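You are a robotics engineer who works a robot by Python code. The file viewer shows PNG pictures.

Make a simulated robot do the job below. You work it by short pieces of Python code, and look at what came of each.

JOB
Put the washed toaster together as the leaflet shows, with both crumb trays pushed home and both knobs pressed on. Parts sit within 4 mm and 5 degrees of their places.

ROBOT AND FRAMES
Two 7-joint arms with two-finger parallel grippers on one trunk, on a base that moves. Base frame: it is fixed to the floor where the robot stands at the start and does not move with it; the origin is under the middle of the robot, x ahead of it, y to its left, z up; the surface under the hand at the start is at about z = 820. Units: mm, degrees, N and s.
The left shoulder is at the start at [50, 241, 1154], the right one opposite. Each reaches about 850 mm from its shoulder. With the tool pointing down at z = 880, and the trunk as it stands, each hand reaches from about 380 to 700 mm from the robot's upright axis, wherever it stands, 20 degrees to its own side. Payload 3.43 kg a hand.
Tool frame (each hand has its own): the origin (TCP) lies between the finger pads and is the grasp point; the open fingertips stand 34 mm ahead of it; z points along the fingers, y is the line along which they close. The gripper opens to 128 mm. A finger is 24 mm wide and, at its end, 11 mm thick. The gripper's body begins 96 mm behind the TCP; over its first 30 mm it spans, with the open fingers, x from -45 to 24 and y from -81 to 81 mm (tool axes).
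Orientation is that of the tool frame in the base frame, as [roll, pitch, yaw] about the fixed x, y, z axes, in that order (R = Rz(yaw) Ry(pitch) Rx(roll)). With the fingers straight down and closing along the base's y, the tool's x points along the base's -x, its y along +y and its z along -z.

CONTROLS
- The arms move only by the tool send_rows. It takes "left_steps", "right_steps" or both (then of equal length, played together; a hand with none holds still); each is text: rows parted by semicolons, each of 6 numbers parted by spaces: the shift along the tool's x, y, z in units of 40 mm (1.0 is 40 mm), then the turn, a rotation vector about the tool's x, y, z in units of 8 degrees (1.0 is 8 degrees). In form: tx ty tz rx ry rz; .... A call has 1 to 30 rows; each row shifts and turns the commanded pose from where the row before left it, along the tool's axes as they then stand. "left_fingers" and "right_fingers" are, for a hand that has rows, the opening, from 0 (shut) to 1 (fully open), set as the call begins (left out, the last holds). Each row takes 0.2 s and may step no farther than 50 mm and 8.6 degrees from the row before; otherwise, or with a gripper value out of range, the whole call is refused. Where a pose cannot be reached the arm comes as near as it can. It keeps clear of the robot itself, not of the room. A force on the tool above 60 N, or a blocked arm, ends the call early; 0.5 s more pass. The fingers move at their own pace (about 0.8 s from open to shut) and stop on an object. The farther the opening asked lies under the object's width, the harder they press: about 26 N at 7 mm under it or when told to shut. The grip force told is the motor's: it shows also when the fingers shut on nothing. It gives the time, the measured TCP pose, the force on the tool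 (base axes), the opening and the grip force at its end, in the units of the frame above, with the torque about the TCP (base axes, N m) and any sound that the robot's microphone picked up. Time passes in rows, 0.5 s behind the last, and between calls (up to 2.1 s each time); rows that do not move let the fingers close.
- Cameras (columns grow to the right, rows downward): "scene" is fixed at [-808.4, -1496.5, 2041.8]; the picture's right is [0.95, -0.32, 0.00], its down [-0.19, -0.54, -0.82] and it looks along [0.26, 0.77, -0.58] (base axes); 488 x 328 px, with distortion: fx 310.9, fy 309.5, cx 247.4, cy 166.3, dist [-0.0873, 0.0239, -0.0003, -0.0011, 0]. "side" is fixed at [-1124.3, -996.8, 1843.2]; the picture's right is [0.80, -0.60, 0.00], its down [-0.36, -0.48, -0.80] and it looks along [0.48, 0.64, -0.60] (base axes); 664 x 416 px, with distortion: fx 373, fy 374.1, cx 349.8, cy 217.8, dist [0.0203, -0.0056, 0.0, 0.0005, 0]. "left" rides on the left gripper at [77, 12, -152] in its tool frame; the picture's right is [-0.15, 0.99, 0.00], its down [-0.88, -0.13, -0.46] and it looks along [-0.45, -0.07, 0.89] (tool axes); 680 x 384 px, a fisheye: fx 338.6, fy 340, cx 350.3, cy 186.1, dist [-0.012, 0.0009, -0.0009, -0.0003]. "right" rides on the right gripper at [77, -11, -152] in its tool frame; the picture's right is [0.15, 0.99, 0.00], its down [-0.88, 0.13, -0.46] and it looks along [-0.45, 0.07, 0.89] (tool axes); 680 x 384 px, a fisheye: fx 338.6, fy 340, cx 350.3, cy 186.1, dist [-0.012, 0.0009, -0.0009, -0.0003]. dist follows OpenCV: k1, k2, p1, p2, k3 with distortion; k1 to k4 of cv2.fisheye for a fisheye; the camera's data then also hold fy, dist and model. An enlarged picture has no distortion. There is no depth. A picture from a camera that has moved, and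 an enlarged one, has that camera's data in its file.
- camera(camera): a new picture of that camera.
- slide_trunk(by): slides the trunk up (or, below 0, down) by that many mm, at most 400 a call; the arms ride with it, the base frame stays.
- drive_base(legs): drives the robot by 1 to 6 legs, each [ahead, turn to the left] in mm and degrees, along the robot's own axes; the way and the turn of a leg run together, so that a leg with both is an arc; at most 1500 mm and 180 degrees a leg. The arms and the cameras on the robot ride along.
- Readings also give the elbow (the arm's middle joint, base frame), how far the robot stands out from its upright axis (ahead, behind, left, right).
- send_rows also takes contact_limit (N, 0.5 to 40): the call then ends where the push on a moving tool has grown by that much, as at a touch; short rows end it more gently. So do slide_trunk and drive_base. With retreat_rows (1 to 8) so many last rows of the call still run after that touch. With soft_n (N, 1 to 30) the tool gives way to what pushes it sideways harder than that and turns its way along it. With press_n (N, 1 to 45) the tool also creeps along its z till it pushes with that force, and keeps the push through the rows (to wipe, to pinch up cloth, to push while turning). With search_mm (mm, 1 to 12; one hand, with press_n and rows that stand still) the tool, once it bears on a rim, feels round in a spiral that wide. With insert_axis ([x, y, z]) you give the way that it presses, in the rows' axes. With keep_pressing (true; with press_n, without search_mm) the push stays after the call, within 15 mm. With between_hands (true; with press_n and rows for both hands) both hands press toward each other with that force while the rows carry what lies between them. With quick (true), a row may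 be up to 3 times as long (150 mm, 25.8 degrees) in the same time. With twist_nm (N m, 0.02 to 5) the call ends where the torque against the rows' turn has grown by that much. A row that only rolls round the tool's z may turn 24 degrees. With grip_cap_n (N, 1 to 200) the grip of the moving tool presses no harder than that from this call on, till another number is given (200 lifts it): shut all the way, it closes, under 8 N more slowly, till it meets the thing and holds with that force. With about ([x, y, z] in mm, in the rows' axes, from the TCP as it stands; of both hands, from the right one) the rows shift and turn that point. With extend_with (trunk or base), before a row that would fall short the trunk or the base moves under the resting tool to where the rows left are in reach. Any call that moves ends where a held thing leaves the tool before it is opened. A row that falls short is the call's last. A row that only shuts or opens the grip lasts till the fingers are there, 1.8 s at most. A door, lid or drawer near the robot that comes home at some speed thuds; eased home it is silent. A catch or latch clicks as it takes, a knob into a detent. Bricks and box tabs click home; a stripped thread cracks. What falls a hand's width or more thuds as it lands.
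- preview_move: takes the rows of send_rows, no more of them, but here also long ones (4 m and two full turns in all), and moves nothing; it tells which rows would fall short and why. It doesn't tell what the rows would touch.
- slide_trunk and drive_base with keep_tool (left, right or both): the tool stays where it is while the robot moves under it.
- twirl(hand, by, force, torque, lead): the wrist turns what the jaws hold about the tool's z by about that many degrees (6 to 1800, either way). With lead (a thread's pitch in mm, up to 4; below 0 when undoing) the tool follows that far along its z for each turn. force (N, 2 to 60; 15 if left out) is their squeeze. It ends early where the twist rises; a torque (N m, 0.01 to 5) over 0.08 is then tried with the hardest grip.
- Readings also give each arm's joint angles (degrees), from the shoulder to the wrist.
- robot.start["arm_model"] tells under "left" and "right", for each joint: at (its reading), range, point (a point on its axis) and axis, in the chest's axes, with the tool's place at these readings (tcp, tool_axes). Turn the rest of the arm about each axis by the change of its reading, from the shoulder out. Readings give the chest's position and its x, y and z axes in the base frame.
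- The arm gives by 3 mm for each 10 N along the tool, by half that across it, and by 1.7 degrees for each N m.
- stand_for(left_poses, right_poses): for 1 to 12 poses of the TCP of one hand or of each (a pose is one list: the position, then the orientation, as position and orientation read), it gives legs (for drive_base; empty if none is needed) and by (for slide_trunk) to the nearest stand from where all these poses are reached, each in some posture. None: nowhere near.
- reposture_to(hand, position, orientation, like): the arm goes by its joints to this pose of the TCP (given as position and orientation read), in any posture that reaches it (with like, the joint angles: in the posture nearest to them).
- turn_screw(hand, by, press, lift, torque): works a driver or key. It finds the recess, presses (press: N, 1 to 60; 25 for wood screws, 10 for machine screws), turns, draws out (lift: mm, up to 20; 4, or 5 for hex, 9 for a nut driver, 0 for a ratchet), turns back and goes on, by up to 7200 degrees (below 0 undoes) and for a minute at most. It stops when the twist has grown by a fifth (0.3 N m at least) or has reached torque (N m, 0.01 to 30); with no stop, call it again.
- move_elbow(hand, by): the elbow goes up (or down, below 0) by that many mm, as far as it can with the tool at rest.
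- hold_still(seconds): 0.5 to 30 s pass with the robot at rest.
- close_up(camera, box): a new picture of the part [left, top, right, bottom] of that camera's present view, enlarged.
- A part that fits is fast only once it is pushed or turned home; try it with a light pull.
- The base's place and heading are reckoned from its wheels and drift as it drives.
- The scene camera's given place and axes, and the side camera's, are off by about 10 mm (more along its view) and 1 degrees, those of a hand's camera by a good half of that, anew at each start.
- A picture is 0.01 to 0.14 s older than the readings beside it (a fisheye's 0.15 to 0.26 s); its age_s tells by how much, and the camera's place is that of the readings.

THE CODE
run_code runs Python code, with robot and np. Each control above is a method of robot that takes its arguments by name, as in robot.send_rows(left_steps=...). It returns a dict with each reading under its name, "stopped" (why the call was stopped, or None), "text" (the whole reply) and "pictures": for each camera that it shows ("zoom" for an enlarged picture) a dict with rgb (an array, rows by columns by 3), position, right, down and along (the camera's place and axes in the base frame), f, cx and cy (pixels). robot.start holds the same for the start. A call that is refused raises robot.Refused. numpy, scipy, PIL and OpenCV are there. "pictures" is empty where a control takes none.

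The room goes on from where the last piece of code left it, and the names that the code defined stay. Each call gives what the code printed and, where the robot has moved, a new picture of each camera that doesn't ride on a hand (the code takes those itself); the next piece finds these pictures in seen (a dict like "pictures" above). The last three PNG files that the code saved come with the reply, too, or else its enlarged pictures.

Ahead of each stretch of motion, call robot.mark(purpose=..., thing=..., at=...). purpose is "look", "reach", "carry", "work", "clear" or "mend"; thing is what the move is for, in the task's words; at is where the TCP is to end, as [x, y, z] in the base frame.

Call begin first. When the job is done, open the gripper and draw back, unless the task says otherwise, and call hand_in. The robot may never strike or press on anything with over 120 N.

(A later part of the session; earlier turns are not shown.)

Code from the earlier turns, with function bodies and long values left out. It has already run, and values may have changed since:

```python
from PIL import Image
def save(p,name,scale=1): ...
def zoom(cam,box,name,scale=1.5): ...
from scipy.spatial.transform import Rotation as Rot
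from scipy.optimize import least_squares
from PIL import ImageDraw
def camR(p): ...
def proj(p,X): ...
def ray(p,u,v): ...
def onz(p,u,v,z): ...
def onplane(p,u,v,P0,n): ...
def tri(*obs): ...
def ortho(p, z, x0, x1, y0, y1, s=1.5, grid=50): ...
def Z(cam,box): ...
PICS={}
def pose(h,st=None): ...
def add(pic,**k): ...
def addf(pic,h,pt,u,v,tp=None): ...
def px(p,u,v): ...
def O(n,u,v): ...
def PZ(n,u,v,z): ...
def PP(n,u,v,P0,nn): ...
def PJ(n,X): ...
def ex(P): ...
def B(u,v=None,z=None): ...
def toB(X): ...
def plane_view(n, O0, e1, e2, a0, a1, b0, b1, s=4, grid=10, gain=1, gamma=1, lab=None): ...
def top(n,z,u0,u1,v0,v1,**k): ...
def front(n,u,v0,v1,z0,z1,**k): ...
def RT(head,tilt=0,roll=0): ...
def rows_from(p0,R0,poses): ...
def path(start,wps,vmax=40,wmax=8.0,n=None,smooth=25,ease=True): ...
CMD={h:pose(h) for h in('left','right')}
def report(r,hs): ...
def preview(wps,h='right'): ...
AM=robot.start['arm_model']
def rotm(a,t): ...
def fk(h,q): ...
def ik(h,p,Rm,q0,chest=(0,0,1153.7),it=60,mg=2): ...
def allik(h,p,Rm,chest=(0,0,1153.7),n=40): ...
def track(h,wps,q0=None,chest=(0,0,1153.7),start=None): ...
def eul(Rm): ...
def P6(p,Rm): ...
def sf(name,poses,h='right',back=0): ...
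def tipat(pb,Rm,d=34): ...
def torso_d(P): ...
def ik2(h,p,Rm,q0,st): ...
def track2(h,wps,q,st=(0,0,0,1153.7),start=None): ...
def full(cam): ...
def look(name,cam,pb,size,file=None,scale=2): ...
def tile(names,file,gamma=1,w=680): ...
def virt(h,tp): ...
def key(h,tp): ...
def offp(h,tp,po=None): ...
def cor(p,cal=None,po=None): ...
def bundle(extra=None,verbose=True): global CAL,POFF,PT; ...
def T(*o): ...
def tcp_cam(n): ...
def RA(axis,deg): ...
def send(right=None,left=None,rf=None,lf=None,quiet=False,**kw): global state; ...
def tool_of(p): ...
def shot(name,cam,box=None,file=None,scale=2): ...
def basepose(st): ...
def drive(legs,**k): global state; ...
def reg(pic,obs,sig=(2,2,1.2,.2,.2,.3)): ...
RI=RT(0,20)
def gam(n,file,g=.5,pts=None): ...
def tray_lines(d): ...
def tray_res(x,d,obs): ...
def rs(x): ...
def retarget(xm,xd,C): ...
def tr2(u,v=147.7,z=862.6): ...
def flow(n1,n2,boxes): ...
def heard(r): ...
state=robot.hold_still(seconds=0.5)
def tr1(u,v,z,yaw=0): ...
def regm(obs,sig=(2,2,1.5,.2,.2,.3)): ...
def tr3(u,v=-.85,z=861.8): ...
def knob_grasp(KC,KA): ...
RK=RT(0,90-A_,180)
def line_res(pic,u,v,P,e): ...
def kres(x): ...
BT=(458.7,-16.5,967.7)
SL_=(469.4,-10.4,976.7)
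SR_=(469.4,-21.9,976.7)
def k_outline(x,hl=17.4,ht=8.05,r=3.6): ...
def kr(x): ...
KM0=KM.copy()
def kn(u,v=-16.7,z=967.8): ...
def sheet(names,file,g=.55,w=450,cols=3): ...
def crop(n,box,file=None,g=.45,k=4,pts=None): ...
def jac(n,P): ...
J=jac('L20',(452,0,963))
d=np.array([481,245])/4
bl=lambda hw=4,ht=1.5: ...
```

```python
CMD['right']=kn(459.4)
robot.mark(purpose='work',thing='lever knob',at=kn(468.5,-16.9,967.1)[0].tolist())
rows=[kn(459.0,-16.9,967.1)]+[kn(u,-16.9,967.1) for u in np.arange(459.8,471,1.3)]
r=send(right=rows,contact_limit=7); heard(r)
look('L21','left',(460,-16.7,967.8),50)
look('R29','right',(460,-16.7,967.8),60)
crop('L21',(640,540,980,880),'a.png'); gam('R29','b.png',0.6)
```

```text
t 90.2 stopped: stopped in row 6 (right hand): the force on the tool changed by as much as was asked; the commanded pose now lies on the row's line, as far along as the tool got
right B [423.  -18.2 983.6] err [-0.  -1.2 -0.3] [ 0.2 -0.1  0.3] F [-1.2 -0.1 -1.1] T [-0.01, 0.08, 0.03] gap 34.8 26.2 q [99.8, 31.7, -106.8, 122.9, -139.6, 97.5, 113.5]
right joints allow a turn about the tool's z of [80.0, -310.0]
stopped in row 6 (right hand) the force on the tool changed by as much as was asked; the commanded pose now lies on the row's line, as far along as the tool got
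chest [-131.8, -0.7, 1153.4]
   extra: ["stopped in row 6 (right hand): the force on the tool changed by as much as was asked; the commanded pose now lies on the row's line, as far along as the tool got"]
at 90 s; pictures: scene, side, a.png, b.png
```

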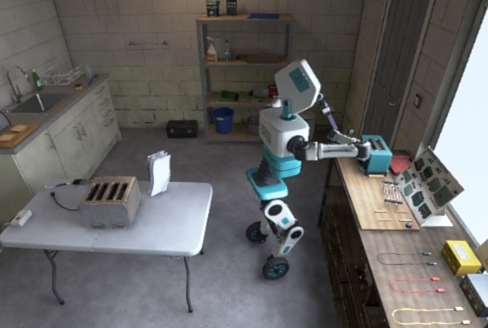

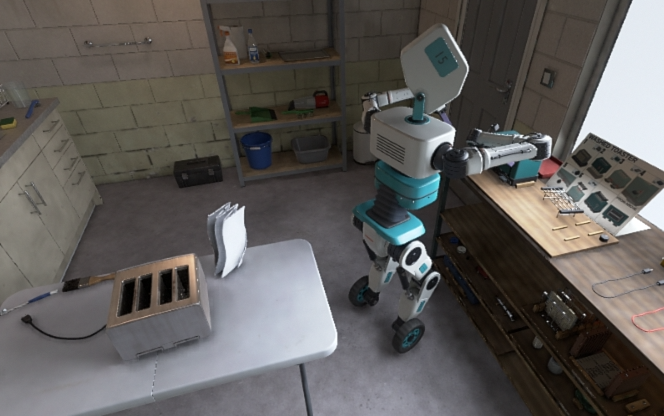

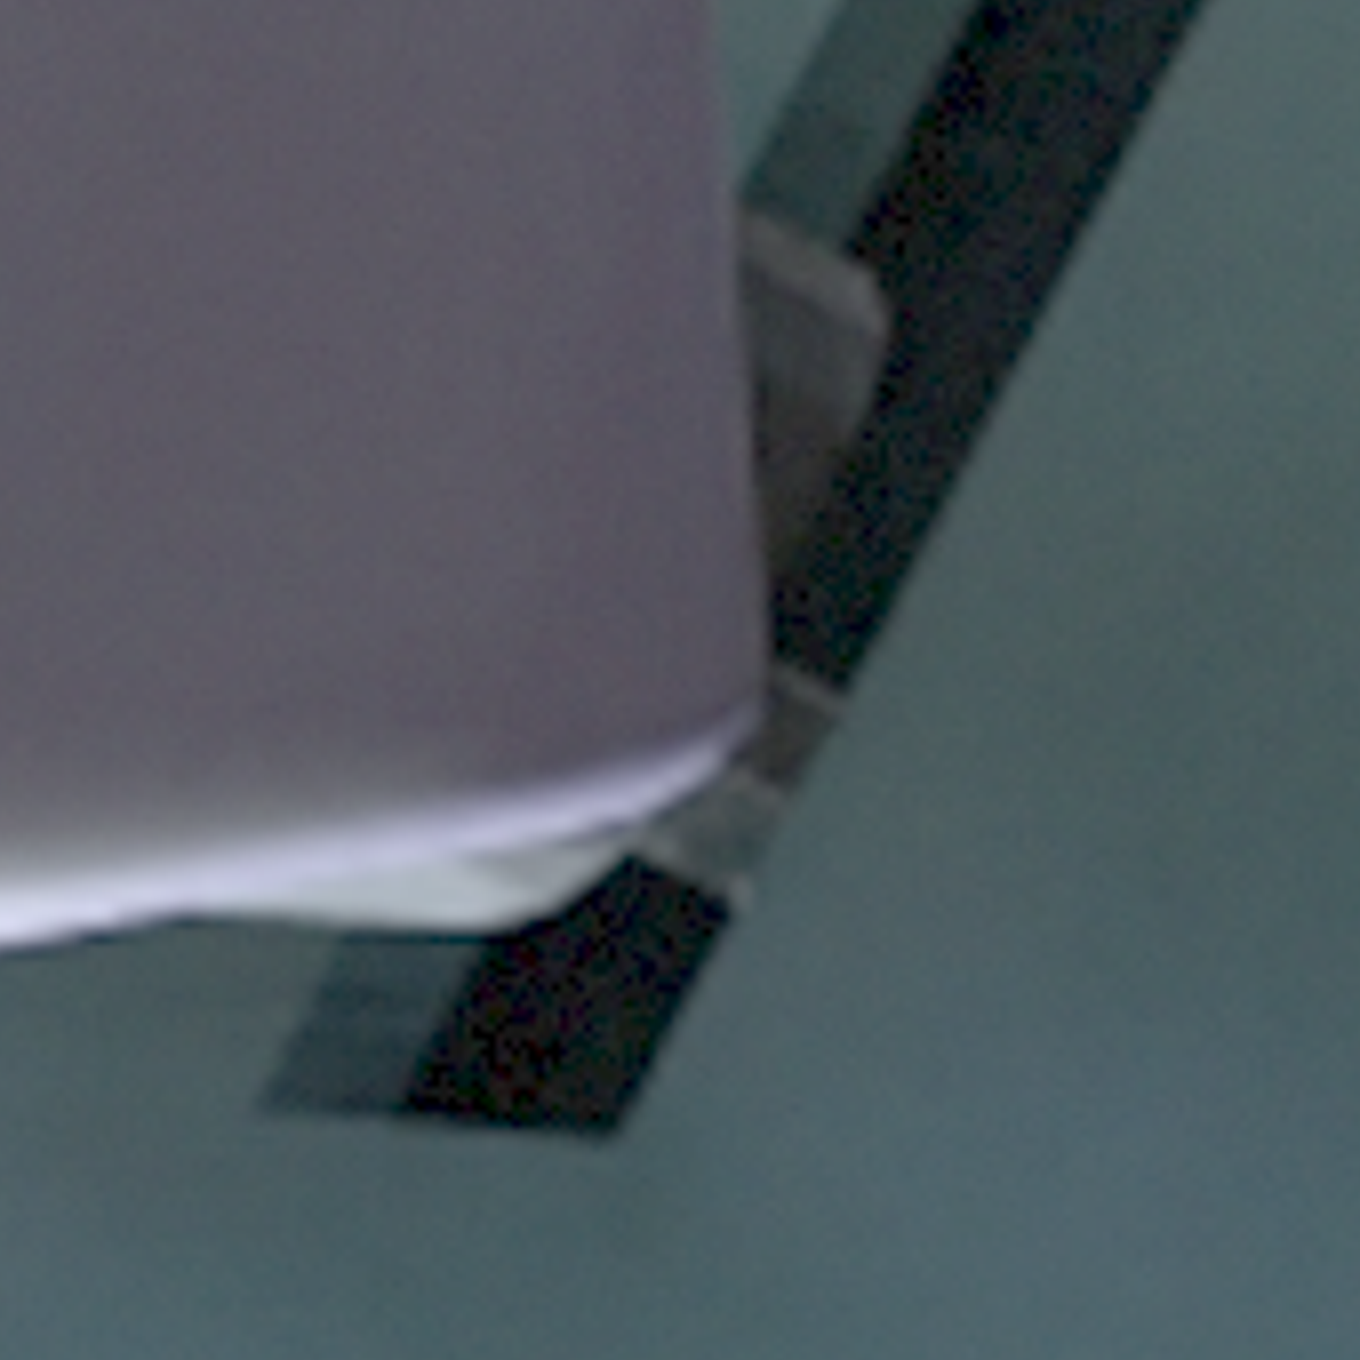

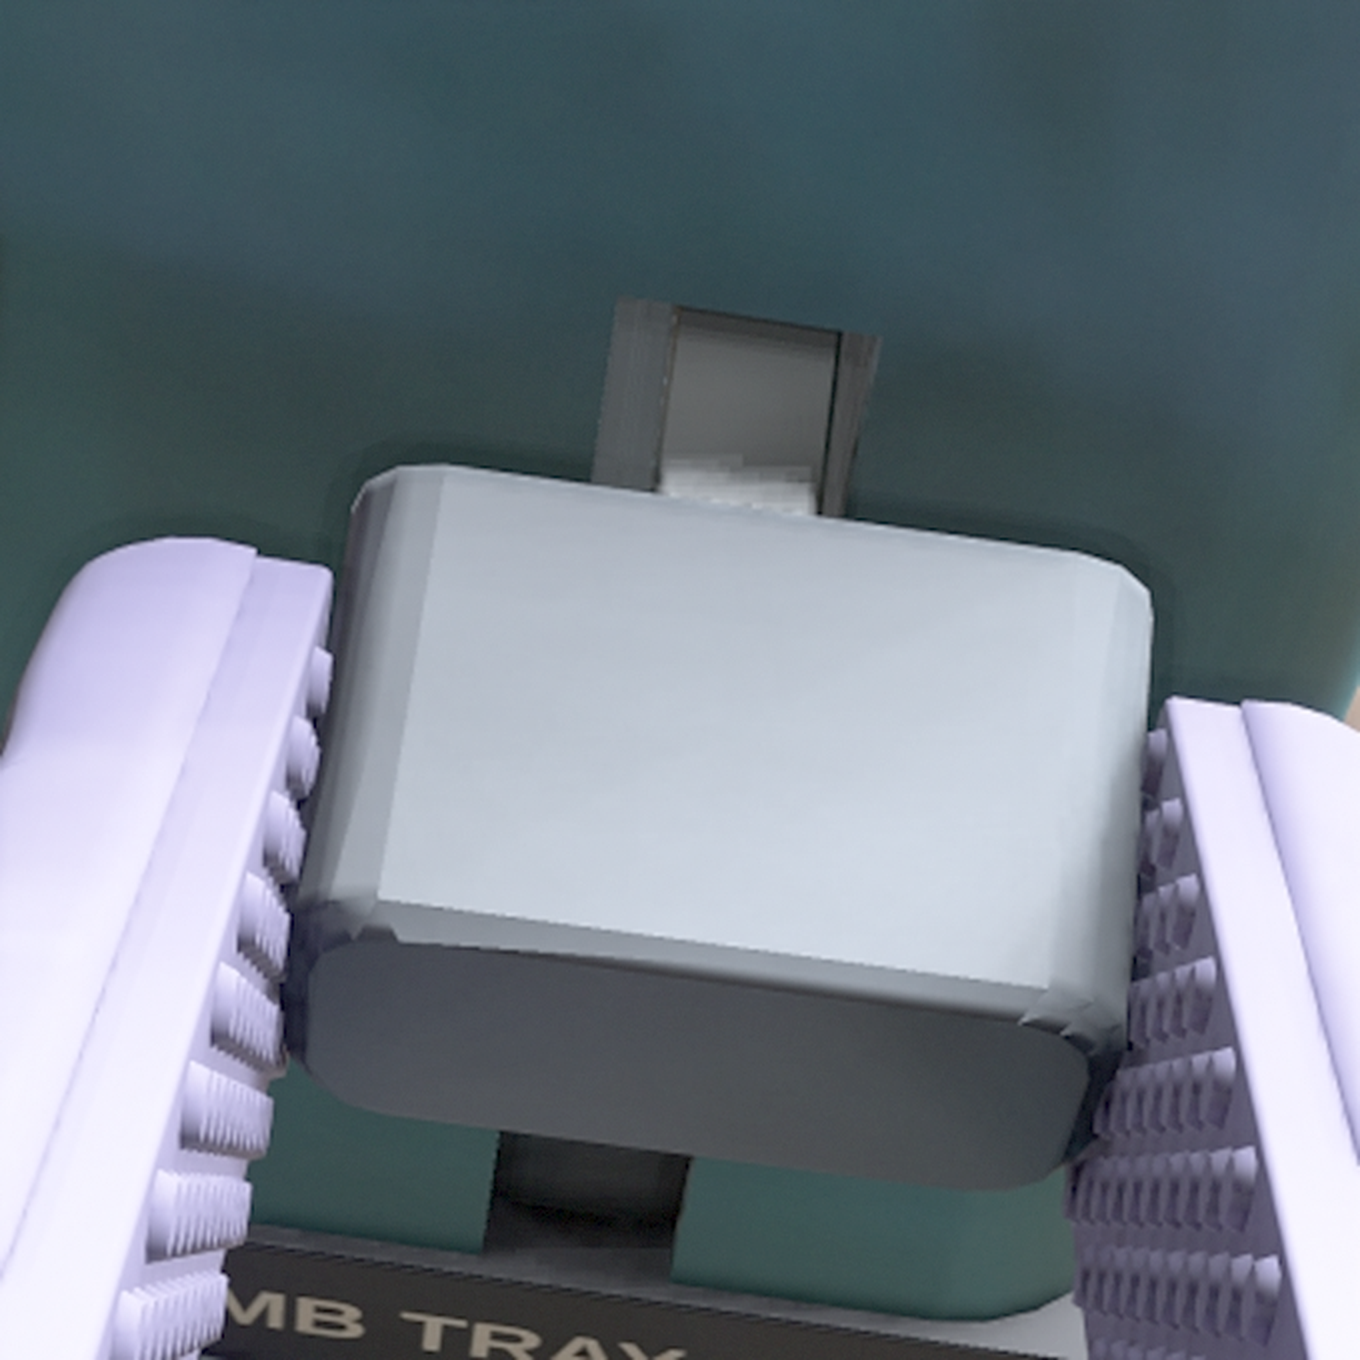

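```python
robot.mark(purpose='work',thing='lever knob',at=kn(468.5,-16.9,967.1)[0].tolist())
CMD['right']=kn(459.3,-16.9,967.1)
ax=(CMD['right'][1].T@B(1,0,0)); print(ax)
r=send(right=[CMD['right']]*3,press_n=9,search_mm=3,insert_axis=ax.tolist()); heard(r)
look('L22','left',(460,-16.7,967.8),50)
look('R30','right',(460,-16.7,967.8),60)
crop('L22',(640,540,980,880),'a.png'); gam('R30','b.png',0.6)
```

```text
[ 0.6 -0.   0.8]
t 93.1 stopped: stopped in row 3 (right hand): it sank and bears again, or is held from two sides; the commanded pose is now the measured one
right B [430.8 -18.3 984.8] err [0. 0. 0.] [ 0.1  0.2 -0.1] F [-4.1 -0.9 -1.7] T [0.04, -0.09, -0.01] gap 34.8 26.0 q [99.6, 31.9, -106.5, 121.3, -139.6, 96.4, 112.4]
left_mean force [0.05, 0.1, -0.07]
right_mean force [-3.57, 2.64, -1.54]
right joints allow a turn about the tool's z of [90.0, -310.0]
the right tool went since the first touch [1.0, -0.1, -0.1]
heard snap
stopped in row 3 (right hand) it sank and bears again, or is held from two sides; the commanded pose is now the measured one
chest [-132.1, -0.7, 1153.4]
   extra: ['the right tool went since the first touch: [1.0, -0.1, -0.1]', 'heard: snap', 'stopped in row 3 (right hand): it sank and bears again, or is held from two sides; the commanded pose is now the measured one']
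at 93 s; pictures: scene, side, a.png, b.png
```

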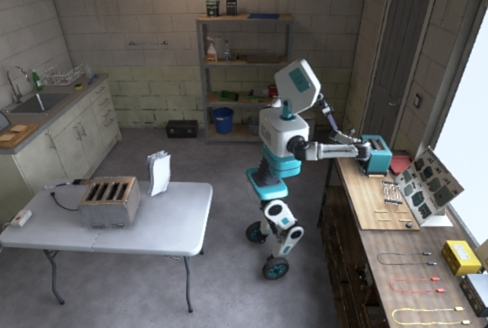

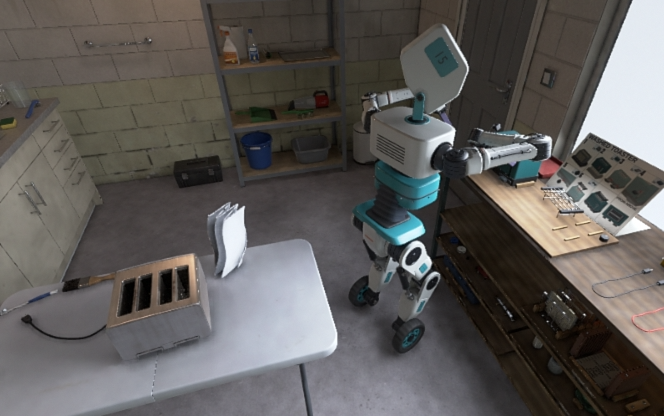

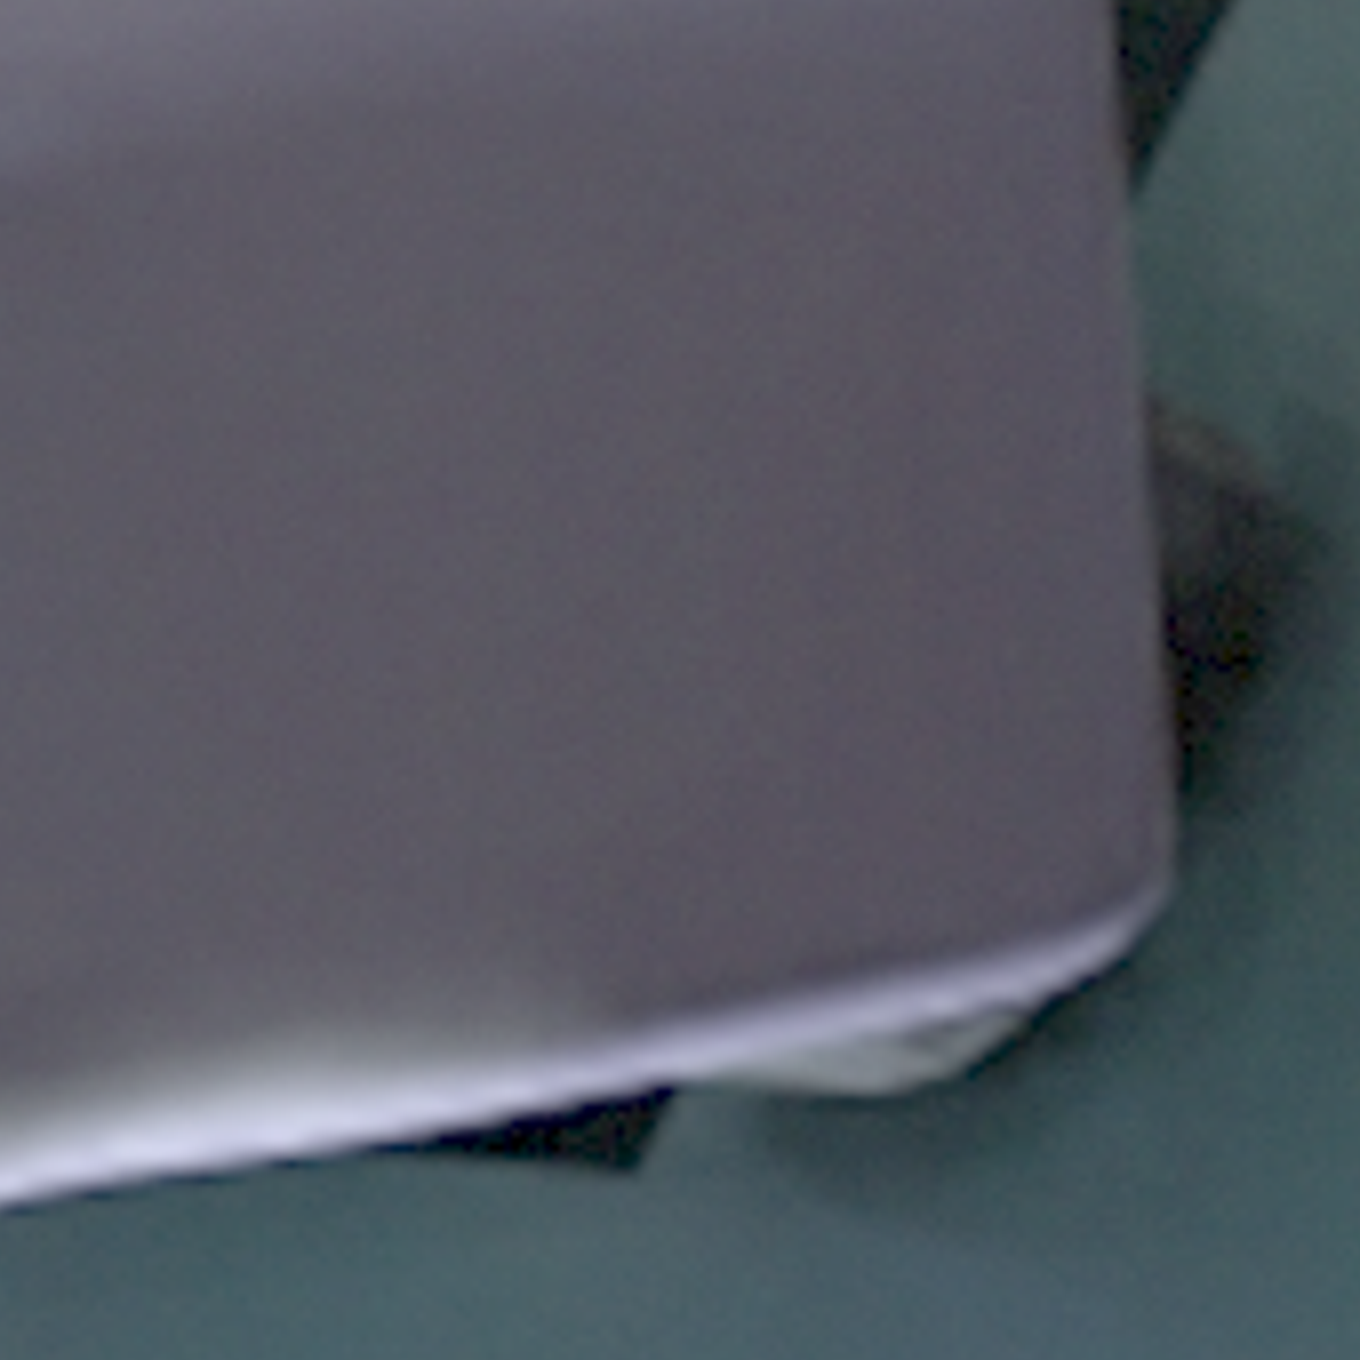

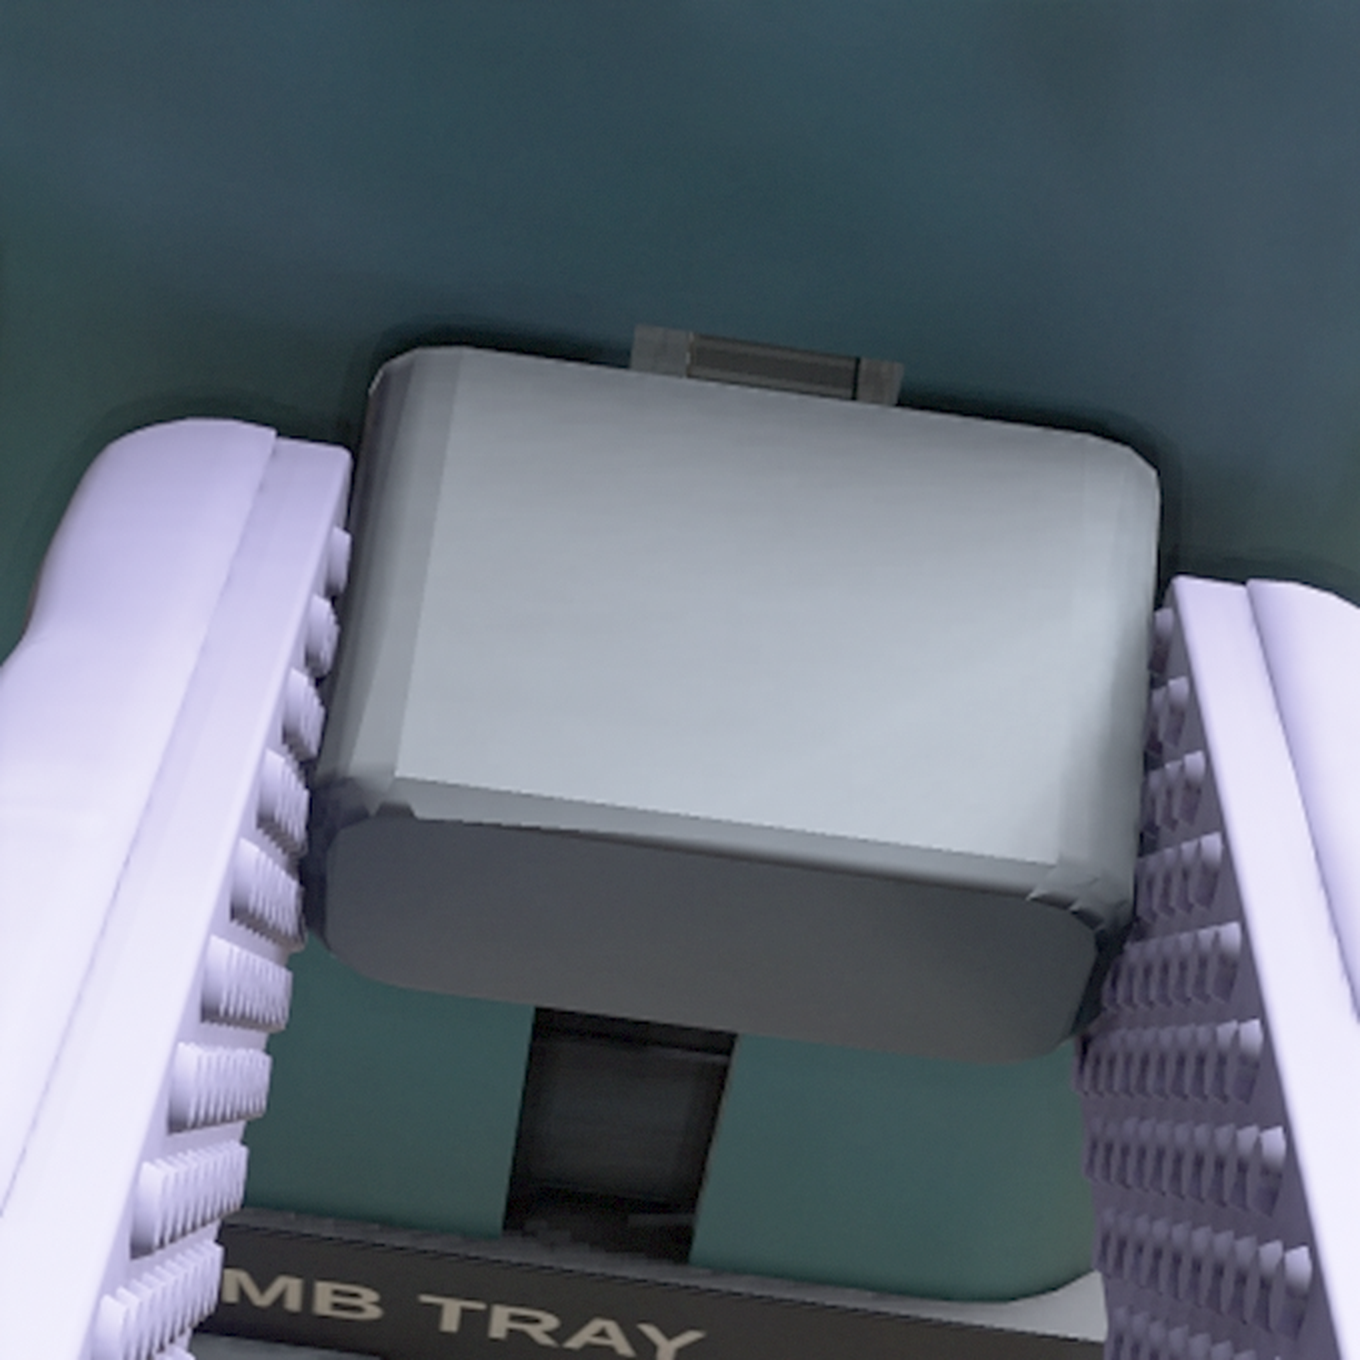

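```python
C=CMD['right']; HK=C
robot.mark(purpose='work',thing='lever knob',at=(C[0]+B(-4.5,0,0)).tolist())
rows=[(C[0]+B(-d,0,0),C[1]) for d in (1.5,3,4.5,4.5,4.5,4.5)]
r=send(right=rows); heard(r)
look('L23','left',(460,-16.7,967.8),50)
look('R31','right',(460,-16.7,967.8),60)
crop('L23',(640,540,980,880),'a.png'); gam('R31','b.png',0.6)
```

```text
t 94.4 stopped: None
right B [429.  -17.1 984.4] err [ 2.7  1.1 -0.4] [ 0.2 -0.  -0.2] F [ 2.6  1.4 -1.4] T [0.0, -0.03, 0.03] gap 34.8 26.2 q [99.5, 31.8, -106.4, 121.5, -139.7, 96.8, 112.8]
left_mean force [-0.11, -0.01, -0.11]
right_mean force [2.89, -0.14, -1.66]
right joints allow a turn about the tool's z of [80.0, -310.0]
chest [-131.5, -0.8, 1153.4]
   extra: []
at 94 s; pictures: scene, side, a.png, b.png
```

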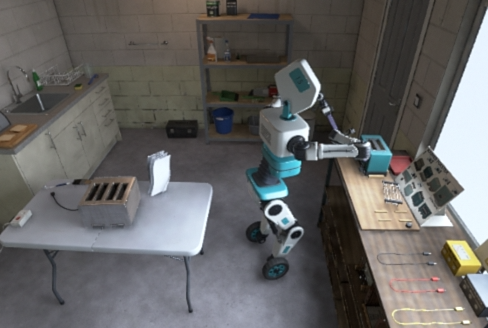

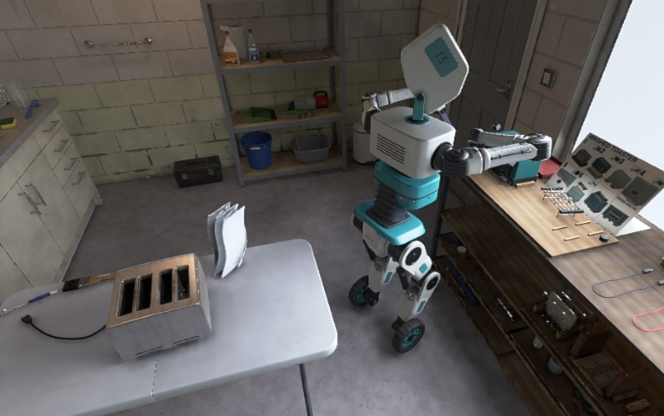

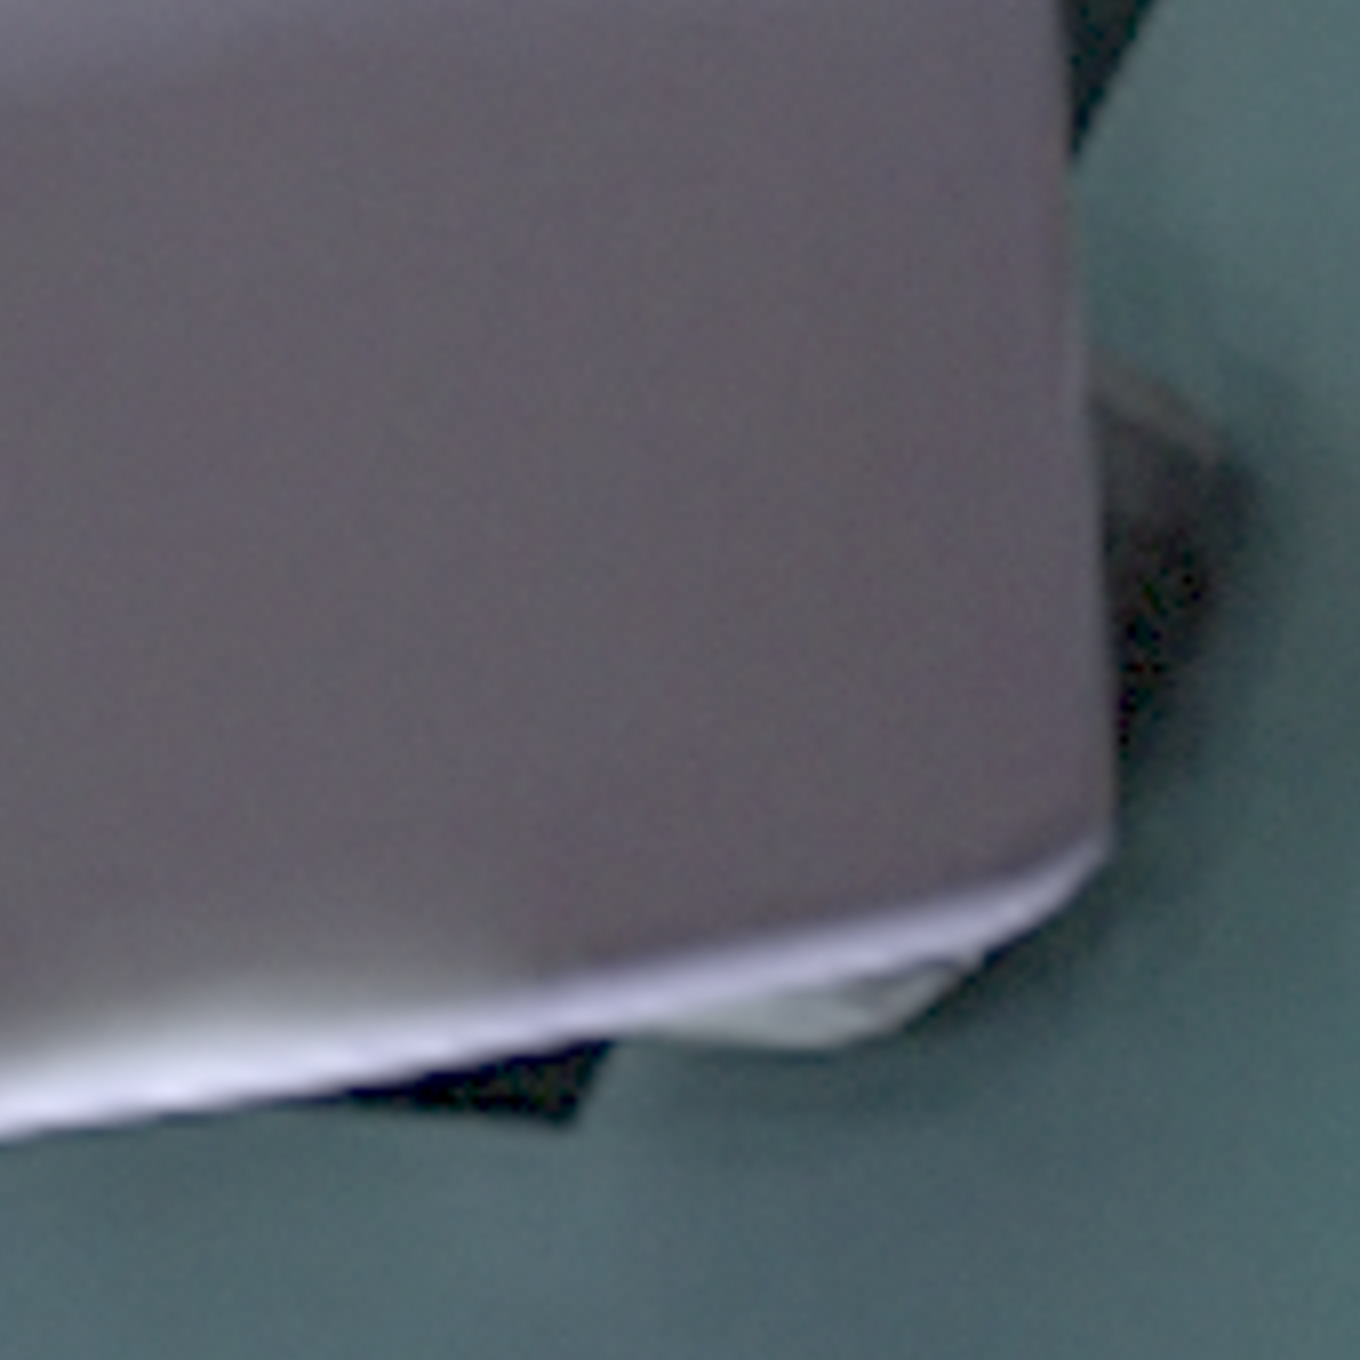

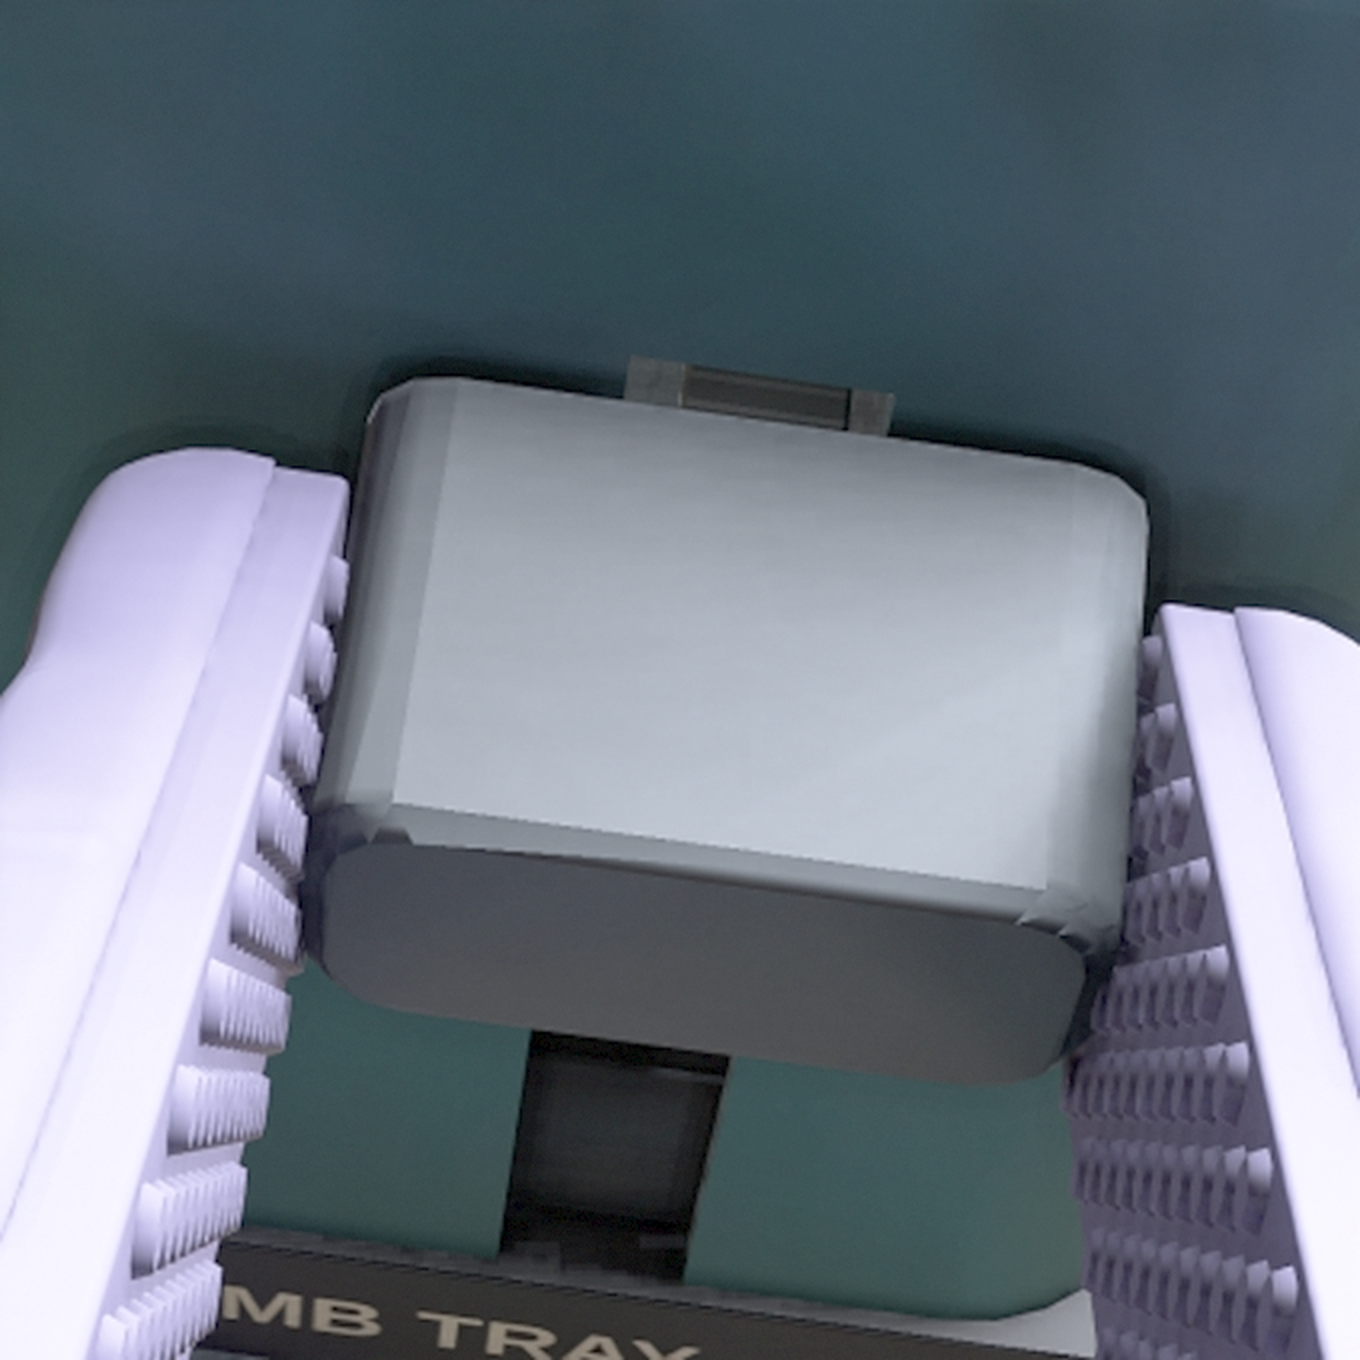

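```python
print([ (j['range']) for j in robot.start['arm_model']['right']['joints']] if 'joints' in robot.start['arm_model']['right'] else robot.start['arm_model']['right'])
print(state['right_elbow'],state['stands out'],state['trunk travel left (down, up)'],state['robot x, y, heading'])
print(eul(RI), eul(RK))
```

```text
{'at': [2.81, 119.45, 21.78, 96.28, -56.35, 108.16, -163.07], 'range': [[-66.0, 170.0], [-23.0, 147.0], [-147.0, 147.0], [2.0, 144.0], [-164.0, 164.0], [-115.0, 115.0], [-172.0, 172.0]], 'point': [[50.0, -176.7, 0.0], [50.0, -241.1, 0.0], [47.8, -322.1, 45.7], [60.8, -507.4, 159.6], [149.5, -497.8, 200.2], [334.9, -441.4, 263.9], [335.0, -441.5, 208.9]], 'axis': [[0.0, -1.0, 0.0], [-0.9988, 0.0, -0.0491], [-0.0241, -0.8708, 0.4911], [-0.4103, 0.4566, 0.7894], [0.9088, 0.2766, 0.3124], [-0.2904, 0.9569, -0.0024], [0.0014, -0.0021, -1.0]], 'slides': [False, False, False, False, False, False, False], 'tcp': [335.2, -441.9, 27.9], 'tool_axes': [[-1.0, 0.0008, -0.0014], [0.0008, 1.0, -0.0021], [0.0014, -0.0021, -1.0]]}
[187.6, -391.2, 1193.8] [573.0, 280.0, 563.0, 453.0] [-325.0, 76.0] [-131.9, -1.8, -0.0]
[180.0, 20.000000000000004, 159.6] [180.0, -55.0, -20.399999999999977]
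at 94 s; pictures: none, as the robot has not moved
```

```python
DC=np.array([593.0,-497.9]); md=np.array([np.cos(np.radians(6.2)),np.sin(np.radians(6.2))])
RDP=RT(186.2,12); RDI=RT(0,78,180)
GD=tipat((*(DC+3*md),842),RDP); PRED=(GD[0]-RDP[:,2]*60,RDP)
INS=tipat((461,72.7,865),RDI); PINS=(INS[0]+B(-35,0,0),RDI)
for x in (0,-20):
    print('base',x,'pick'); allik('right',*GD,chest=(x,0,1153.7),n=30)
    print('ins'); allik('right',*INS,chest=(x,0,1153.7),n=40)
print('ins -130'); allik('right',*INS,chest=(-130,0,1153.7),n=40)
```

```text
base 0 pick
   [ 104.   61. -145.   34.  -54.   85.  -21.] elbow [ 212. -505. 1177.]
   [  73.   65.  -67.   34. -104.  100.  -18.] elbow [ 195. -514. 1118.]
   [  63.   61.  -38.   34. -124.  105.  -20.] elbow [ 200. -507. 1094.]
   [ 72.  34.  64.  35. 120. 104. -50.] elbow [ 287. -429. 1085.]
   [ 80.  32.  83.  34. -85. -97. 128.] elbow [ 299. -422. 1113.]
   [ 96.  35. 120.  35.  50.  84. -48.] elbow [ 295. -432. 1169.]
   [104.  41. 145.  34.  19.  79. -40.] elbow [ 274. -452. 1193.]
ins
   [  96.  -21. -145.  113. -131.  113.  169.] elbow [ 335. -119. 1167.]
   [ 30.  14. -85. 113. 130. 112.  85.] elbow [ 202. -299.  889.]
   [ -0.   5. -58. 113. 107.  84.  69.] elbow [  60. -249.  843.]
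   [  -1.    4.  -57.  113.  -74.  -83. -111.] elbow [  53. -245.  843.]
   [-23. -16. -38. 113.  88.  53.  65.] elbow [ -51. -143.  877.]
   [ -27.  -21.  -35.  113.  -96.  -46. -115.] elbow [ -65. -119.  892.]
base -20 pick
   [  95.   54. -144.   20.  -46.   89.  -26.] elbow [ 224. -484. 1155.]
   [  78.   56.  -68.   20. -108.   99.  -24.] elbow [ 214. -489. 1122.]
   [  73.   54.  -43.   20. -129.  102.  -26.] elbow [ 217. -485. 1111.]
   [ 77.  39.  62.  20. 119. 101. -42.] elbow [ 256. -449. 1110.]
   [ 82.  38.  84.  20. -85. -96. 137.] elbow [ 261. -446. 1123.]
   [ 88.  38. 108.  19.  67.  92. -42.] elbow [ 260. -449. 1138.]
   [ 95.  42. 144.  19.  26.  87. -38.] elbow [ 252. -458. 1156.]
ins
   [  95.  -17. -143.  111. -136.  113.  164.] elbow [ 324. -140. 1162.]
   [ 34.  15. -86. 111. 135. 112.  87.] elbow [ 201. -300.  901.]
   [   3.    4.  -57.  111.  -70.  -83. -111.] elbow [  55. -246.  844.]
   [  1.   3. -56. 111. 109.  82.  69.] elbow [  49. -243.  844.]
   [-20. -18. -36. 111.  90.  51.  63.] elbow [ -56. -133.  876.]
   [ -22.  -21.  -34.  111.  -93.  -47. -117.] elbow [ -64. -120.  884.]
ins -130
   [  86.    0. -131.   95. -160.  104.  137.] elbow [ 228. -227. 1118.]
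   [  50.   13.  -89.   95.  -26. -102.  -82.] elbow [ 156. -294.  959.]
   [ 33.  10. -69.  95. 136.  91.  83.] elbow [  94. -277.  899.]
   [  22.    4.  -55.   95.  -55.  -82. -106.] elbow [  46. -248.  870.]
   [ 13.  -3. -44.  95. 116.  71.  68.] elbow [   3. -209.  856.]
   [  0. -21. -26.  95. 100.  50.  60.] elbow [ -60. -122.  868.]
   [   0.  -21.  -26.   95.  -80.  -50. -120.] elbow [ -60. -122.  868.]
at 94 s; pictures: none, as the robot has not moved
```

```python
lim=np.array(AM['right']['range'])
def bestm(P,q0,st):
    p,Rm=P; Rb=Rot.from_euler('z',st[2],degrees=True).as_matrix(); c=np.array([st[0],st[1],st[3]]); p=(p-c)@Rb; Rm=Rb.T@Rm
    def res(q):
        t,Rt,pts,ax=fk('right',q); m=np.minimum(q-lim[:,0],lim[:,1]-q)
        return np.r_[p-t,200*Rot.from_matrix(Rm@Rt.T).as_rotvec(),np.maximum(0,20-m)**2*.003,(q-q0)*.0005]
    s=least_squares(res,np.clip(q0,lim[:,0]+.6,lim[:,1]-.6),bounds=(lim[:,0]+.1,lim[:,1]-.1),max_nfev=60); q=s.x
    return q,np.minimum(q-lim[:,0],lim[:,1]-q).min(),np.linalg.norm(s.fun[:6])
RP=(B(540,72.5,1040+28),RT(90))
for pit in (12,17):
  Rp=RT(186.2,pit); Ri=RT(0,90-pit,180); G=tipat((*(DC+3*md),842),Rp); I=tipat((461,72.7,865),Ri); PI=(I[0]+B(-25,0,0),Ri)
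  for st in [(-10,0,0,1153.7),(-10,0,0,1080),(-10,0,0,1220),(-50,8,10,1153.7),(-80,12,20,1153.7),(-40,-20,0,1153.7),(-60,-50,0,1153.7),(0,-15,-10,1153.7)]:
    a=bestm(G,np.array([95,54,-124,30,-66,89,-26.]),st); b=bestm(PI,np.array([90,-10,-138,105,-146,108,150.]),st); c=bestm(RP,np.array([130,14,-128,70,-45,84,150.]),st)
    print(pit,st,'pick q4 %.0f e%.1f'%(a[0][3],a[2]),'ins',np.round(b[0]),'m %.0f e%.1f'%b[1:],'rack m %.0f e%.1f q4 %.0f'%(c[1],c[2],c[0][3]))
```

```text
12 (-10, 0, 0, 1153.7) pick q4 28 e0.0 ins [  95.  -23. -143.  113. -130.  115.  170.] m 0 e0.1 rack m 20 e0.0 q4 68
12 (-10, 0, 0, 1080) pick q4 30 e0.0 ins [ 109.  -20. -134.  122. -123.  114.  168.] m 1 e0.1 rack m 21 e0.0 q4 58
12 (-10, 0, 0, 1220) pick q4 15 e0.0 ins [  82.  -19. -147.  102. -140.  115.  165.] m 0 e6.9 rack m 19 e0.0 q4 73
12 (-50, 8, 10, 1153.7) pick q4 8 e2.9 ins [  95.  -11. -146.  116. -131.  115.  172.] m 0 e1.1 rack m 19 e0.0 q4 70
12 (-80, 12, 20, 1153.7) pick q4 8 e11.1 ins [  96.    3. -147.  120. -132.  115.  172.] m 0 e10.6 rack m 19 e0.0 q4 74
12 (-40, -20, 0, 1153.7) pick q4 20 e0.0 ins [  93.  -19. -140.  106. -136.  114.  160.] m 1 e0.1 rack m 20 e0.0 q4 54
12 (-60, -50, 0, 1153.7) pick q4 28 e0.0 ins [  90.  -19. -137.   99. -140.  113.  153.] m 2 e0.0 rack m 22 e0.0 q4 40
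12 (0, -15, -10, 1153.7) pick q4 17 e0.0 ins [  90.  -23. -136.  108. -143.  115.  155.] m 0 e9.5 rack m 22 e0.0 q4 53
17 (-10, 0, 0, 1153.7) pick q4 8 e6.1 ins [  96.  -17. -139.  116. -132.  113.  166.] m 2 e0.1 rack m 20 e0.0 q4 68
17 (-10, 0, 0, 1080) pick q4 8 e4.9 ins [ 112.  -17. -131.  124. -122.  110.  165.] m 5 e0.0 rack m 21 e0.0 q4 58
17 (-10, 0, 0, 1220) pick q4 8 e12.0 ins [  82.  -15. -143.  106. -143.  115.  162.] m 0 e0.1 rack m 19 e0.0 q4 73
17 (-50, 8, 10, 1153.7) pick q4 8 e15.4 ins [  96.   -5. -142.  119. -133.  114.  168.] m 1 e0.1 rack m 19 e0.0 q4 70
17 (-80, 12, 20, 1153.7) pick q4 8 e23.3 ins [  96.    7. -145.  123. -134.  115.  171.] m 0 e0.1 rack m 19 e0.0 q4 74
17 (-40, -20, 0, 1153.7) pick q4 8 e10.6 ins [  96.  -16. -137.  109. -134.  110.  159.] m 5 e0.0 rack m 20 e0.0 q4 54
17 (-60, -50, 0, 1153.7) pick q4 8 e7.2 ins [  93.  -17. -134.  102. -137.  109.  151.] m 6 e0.0 rack m 22 e0.0 q4 40
17 (0, -15, -10, 1153.7) pick q4 8 e11.8 ins [  91.  -22. -133.  109. -141.  114.  153.] m 1 e0.1 rack m 22 e0.0 q4 53
at 94 s; pictures: none, as the robot has not moved
```

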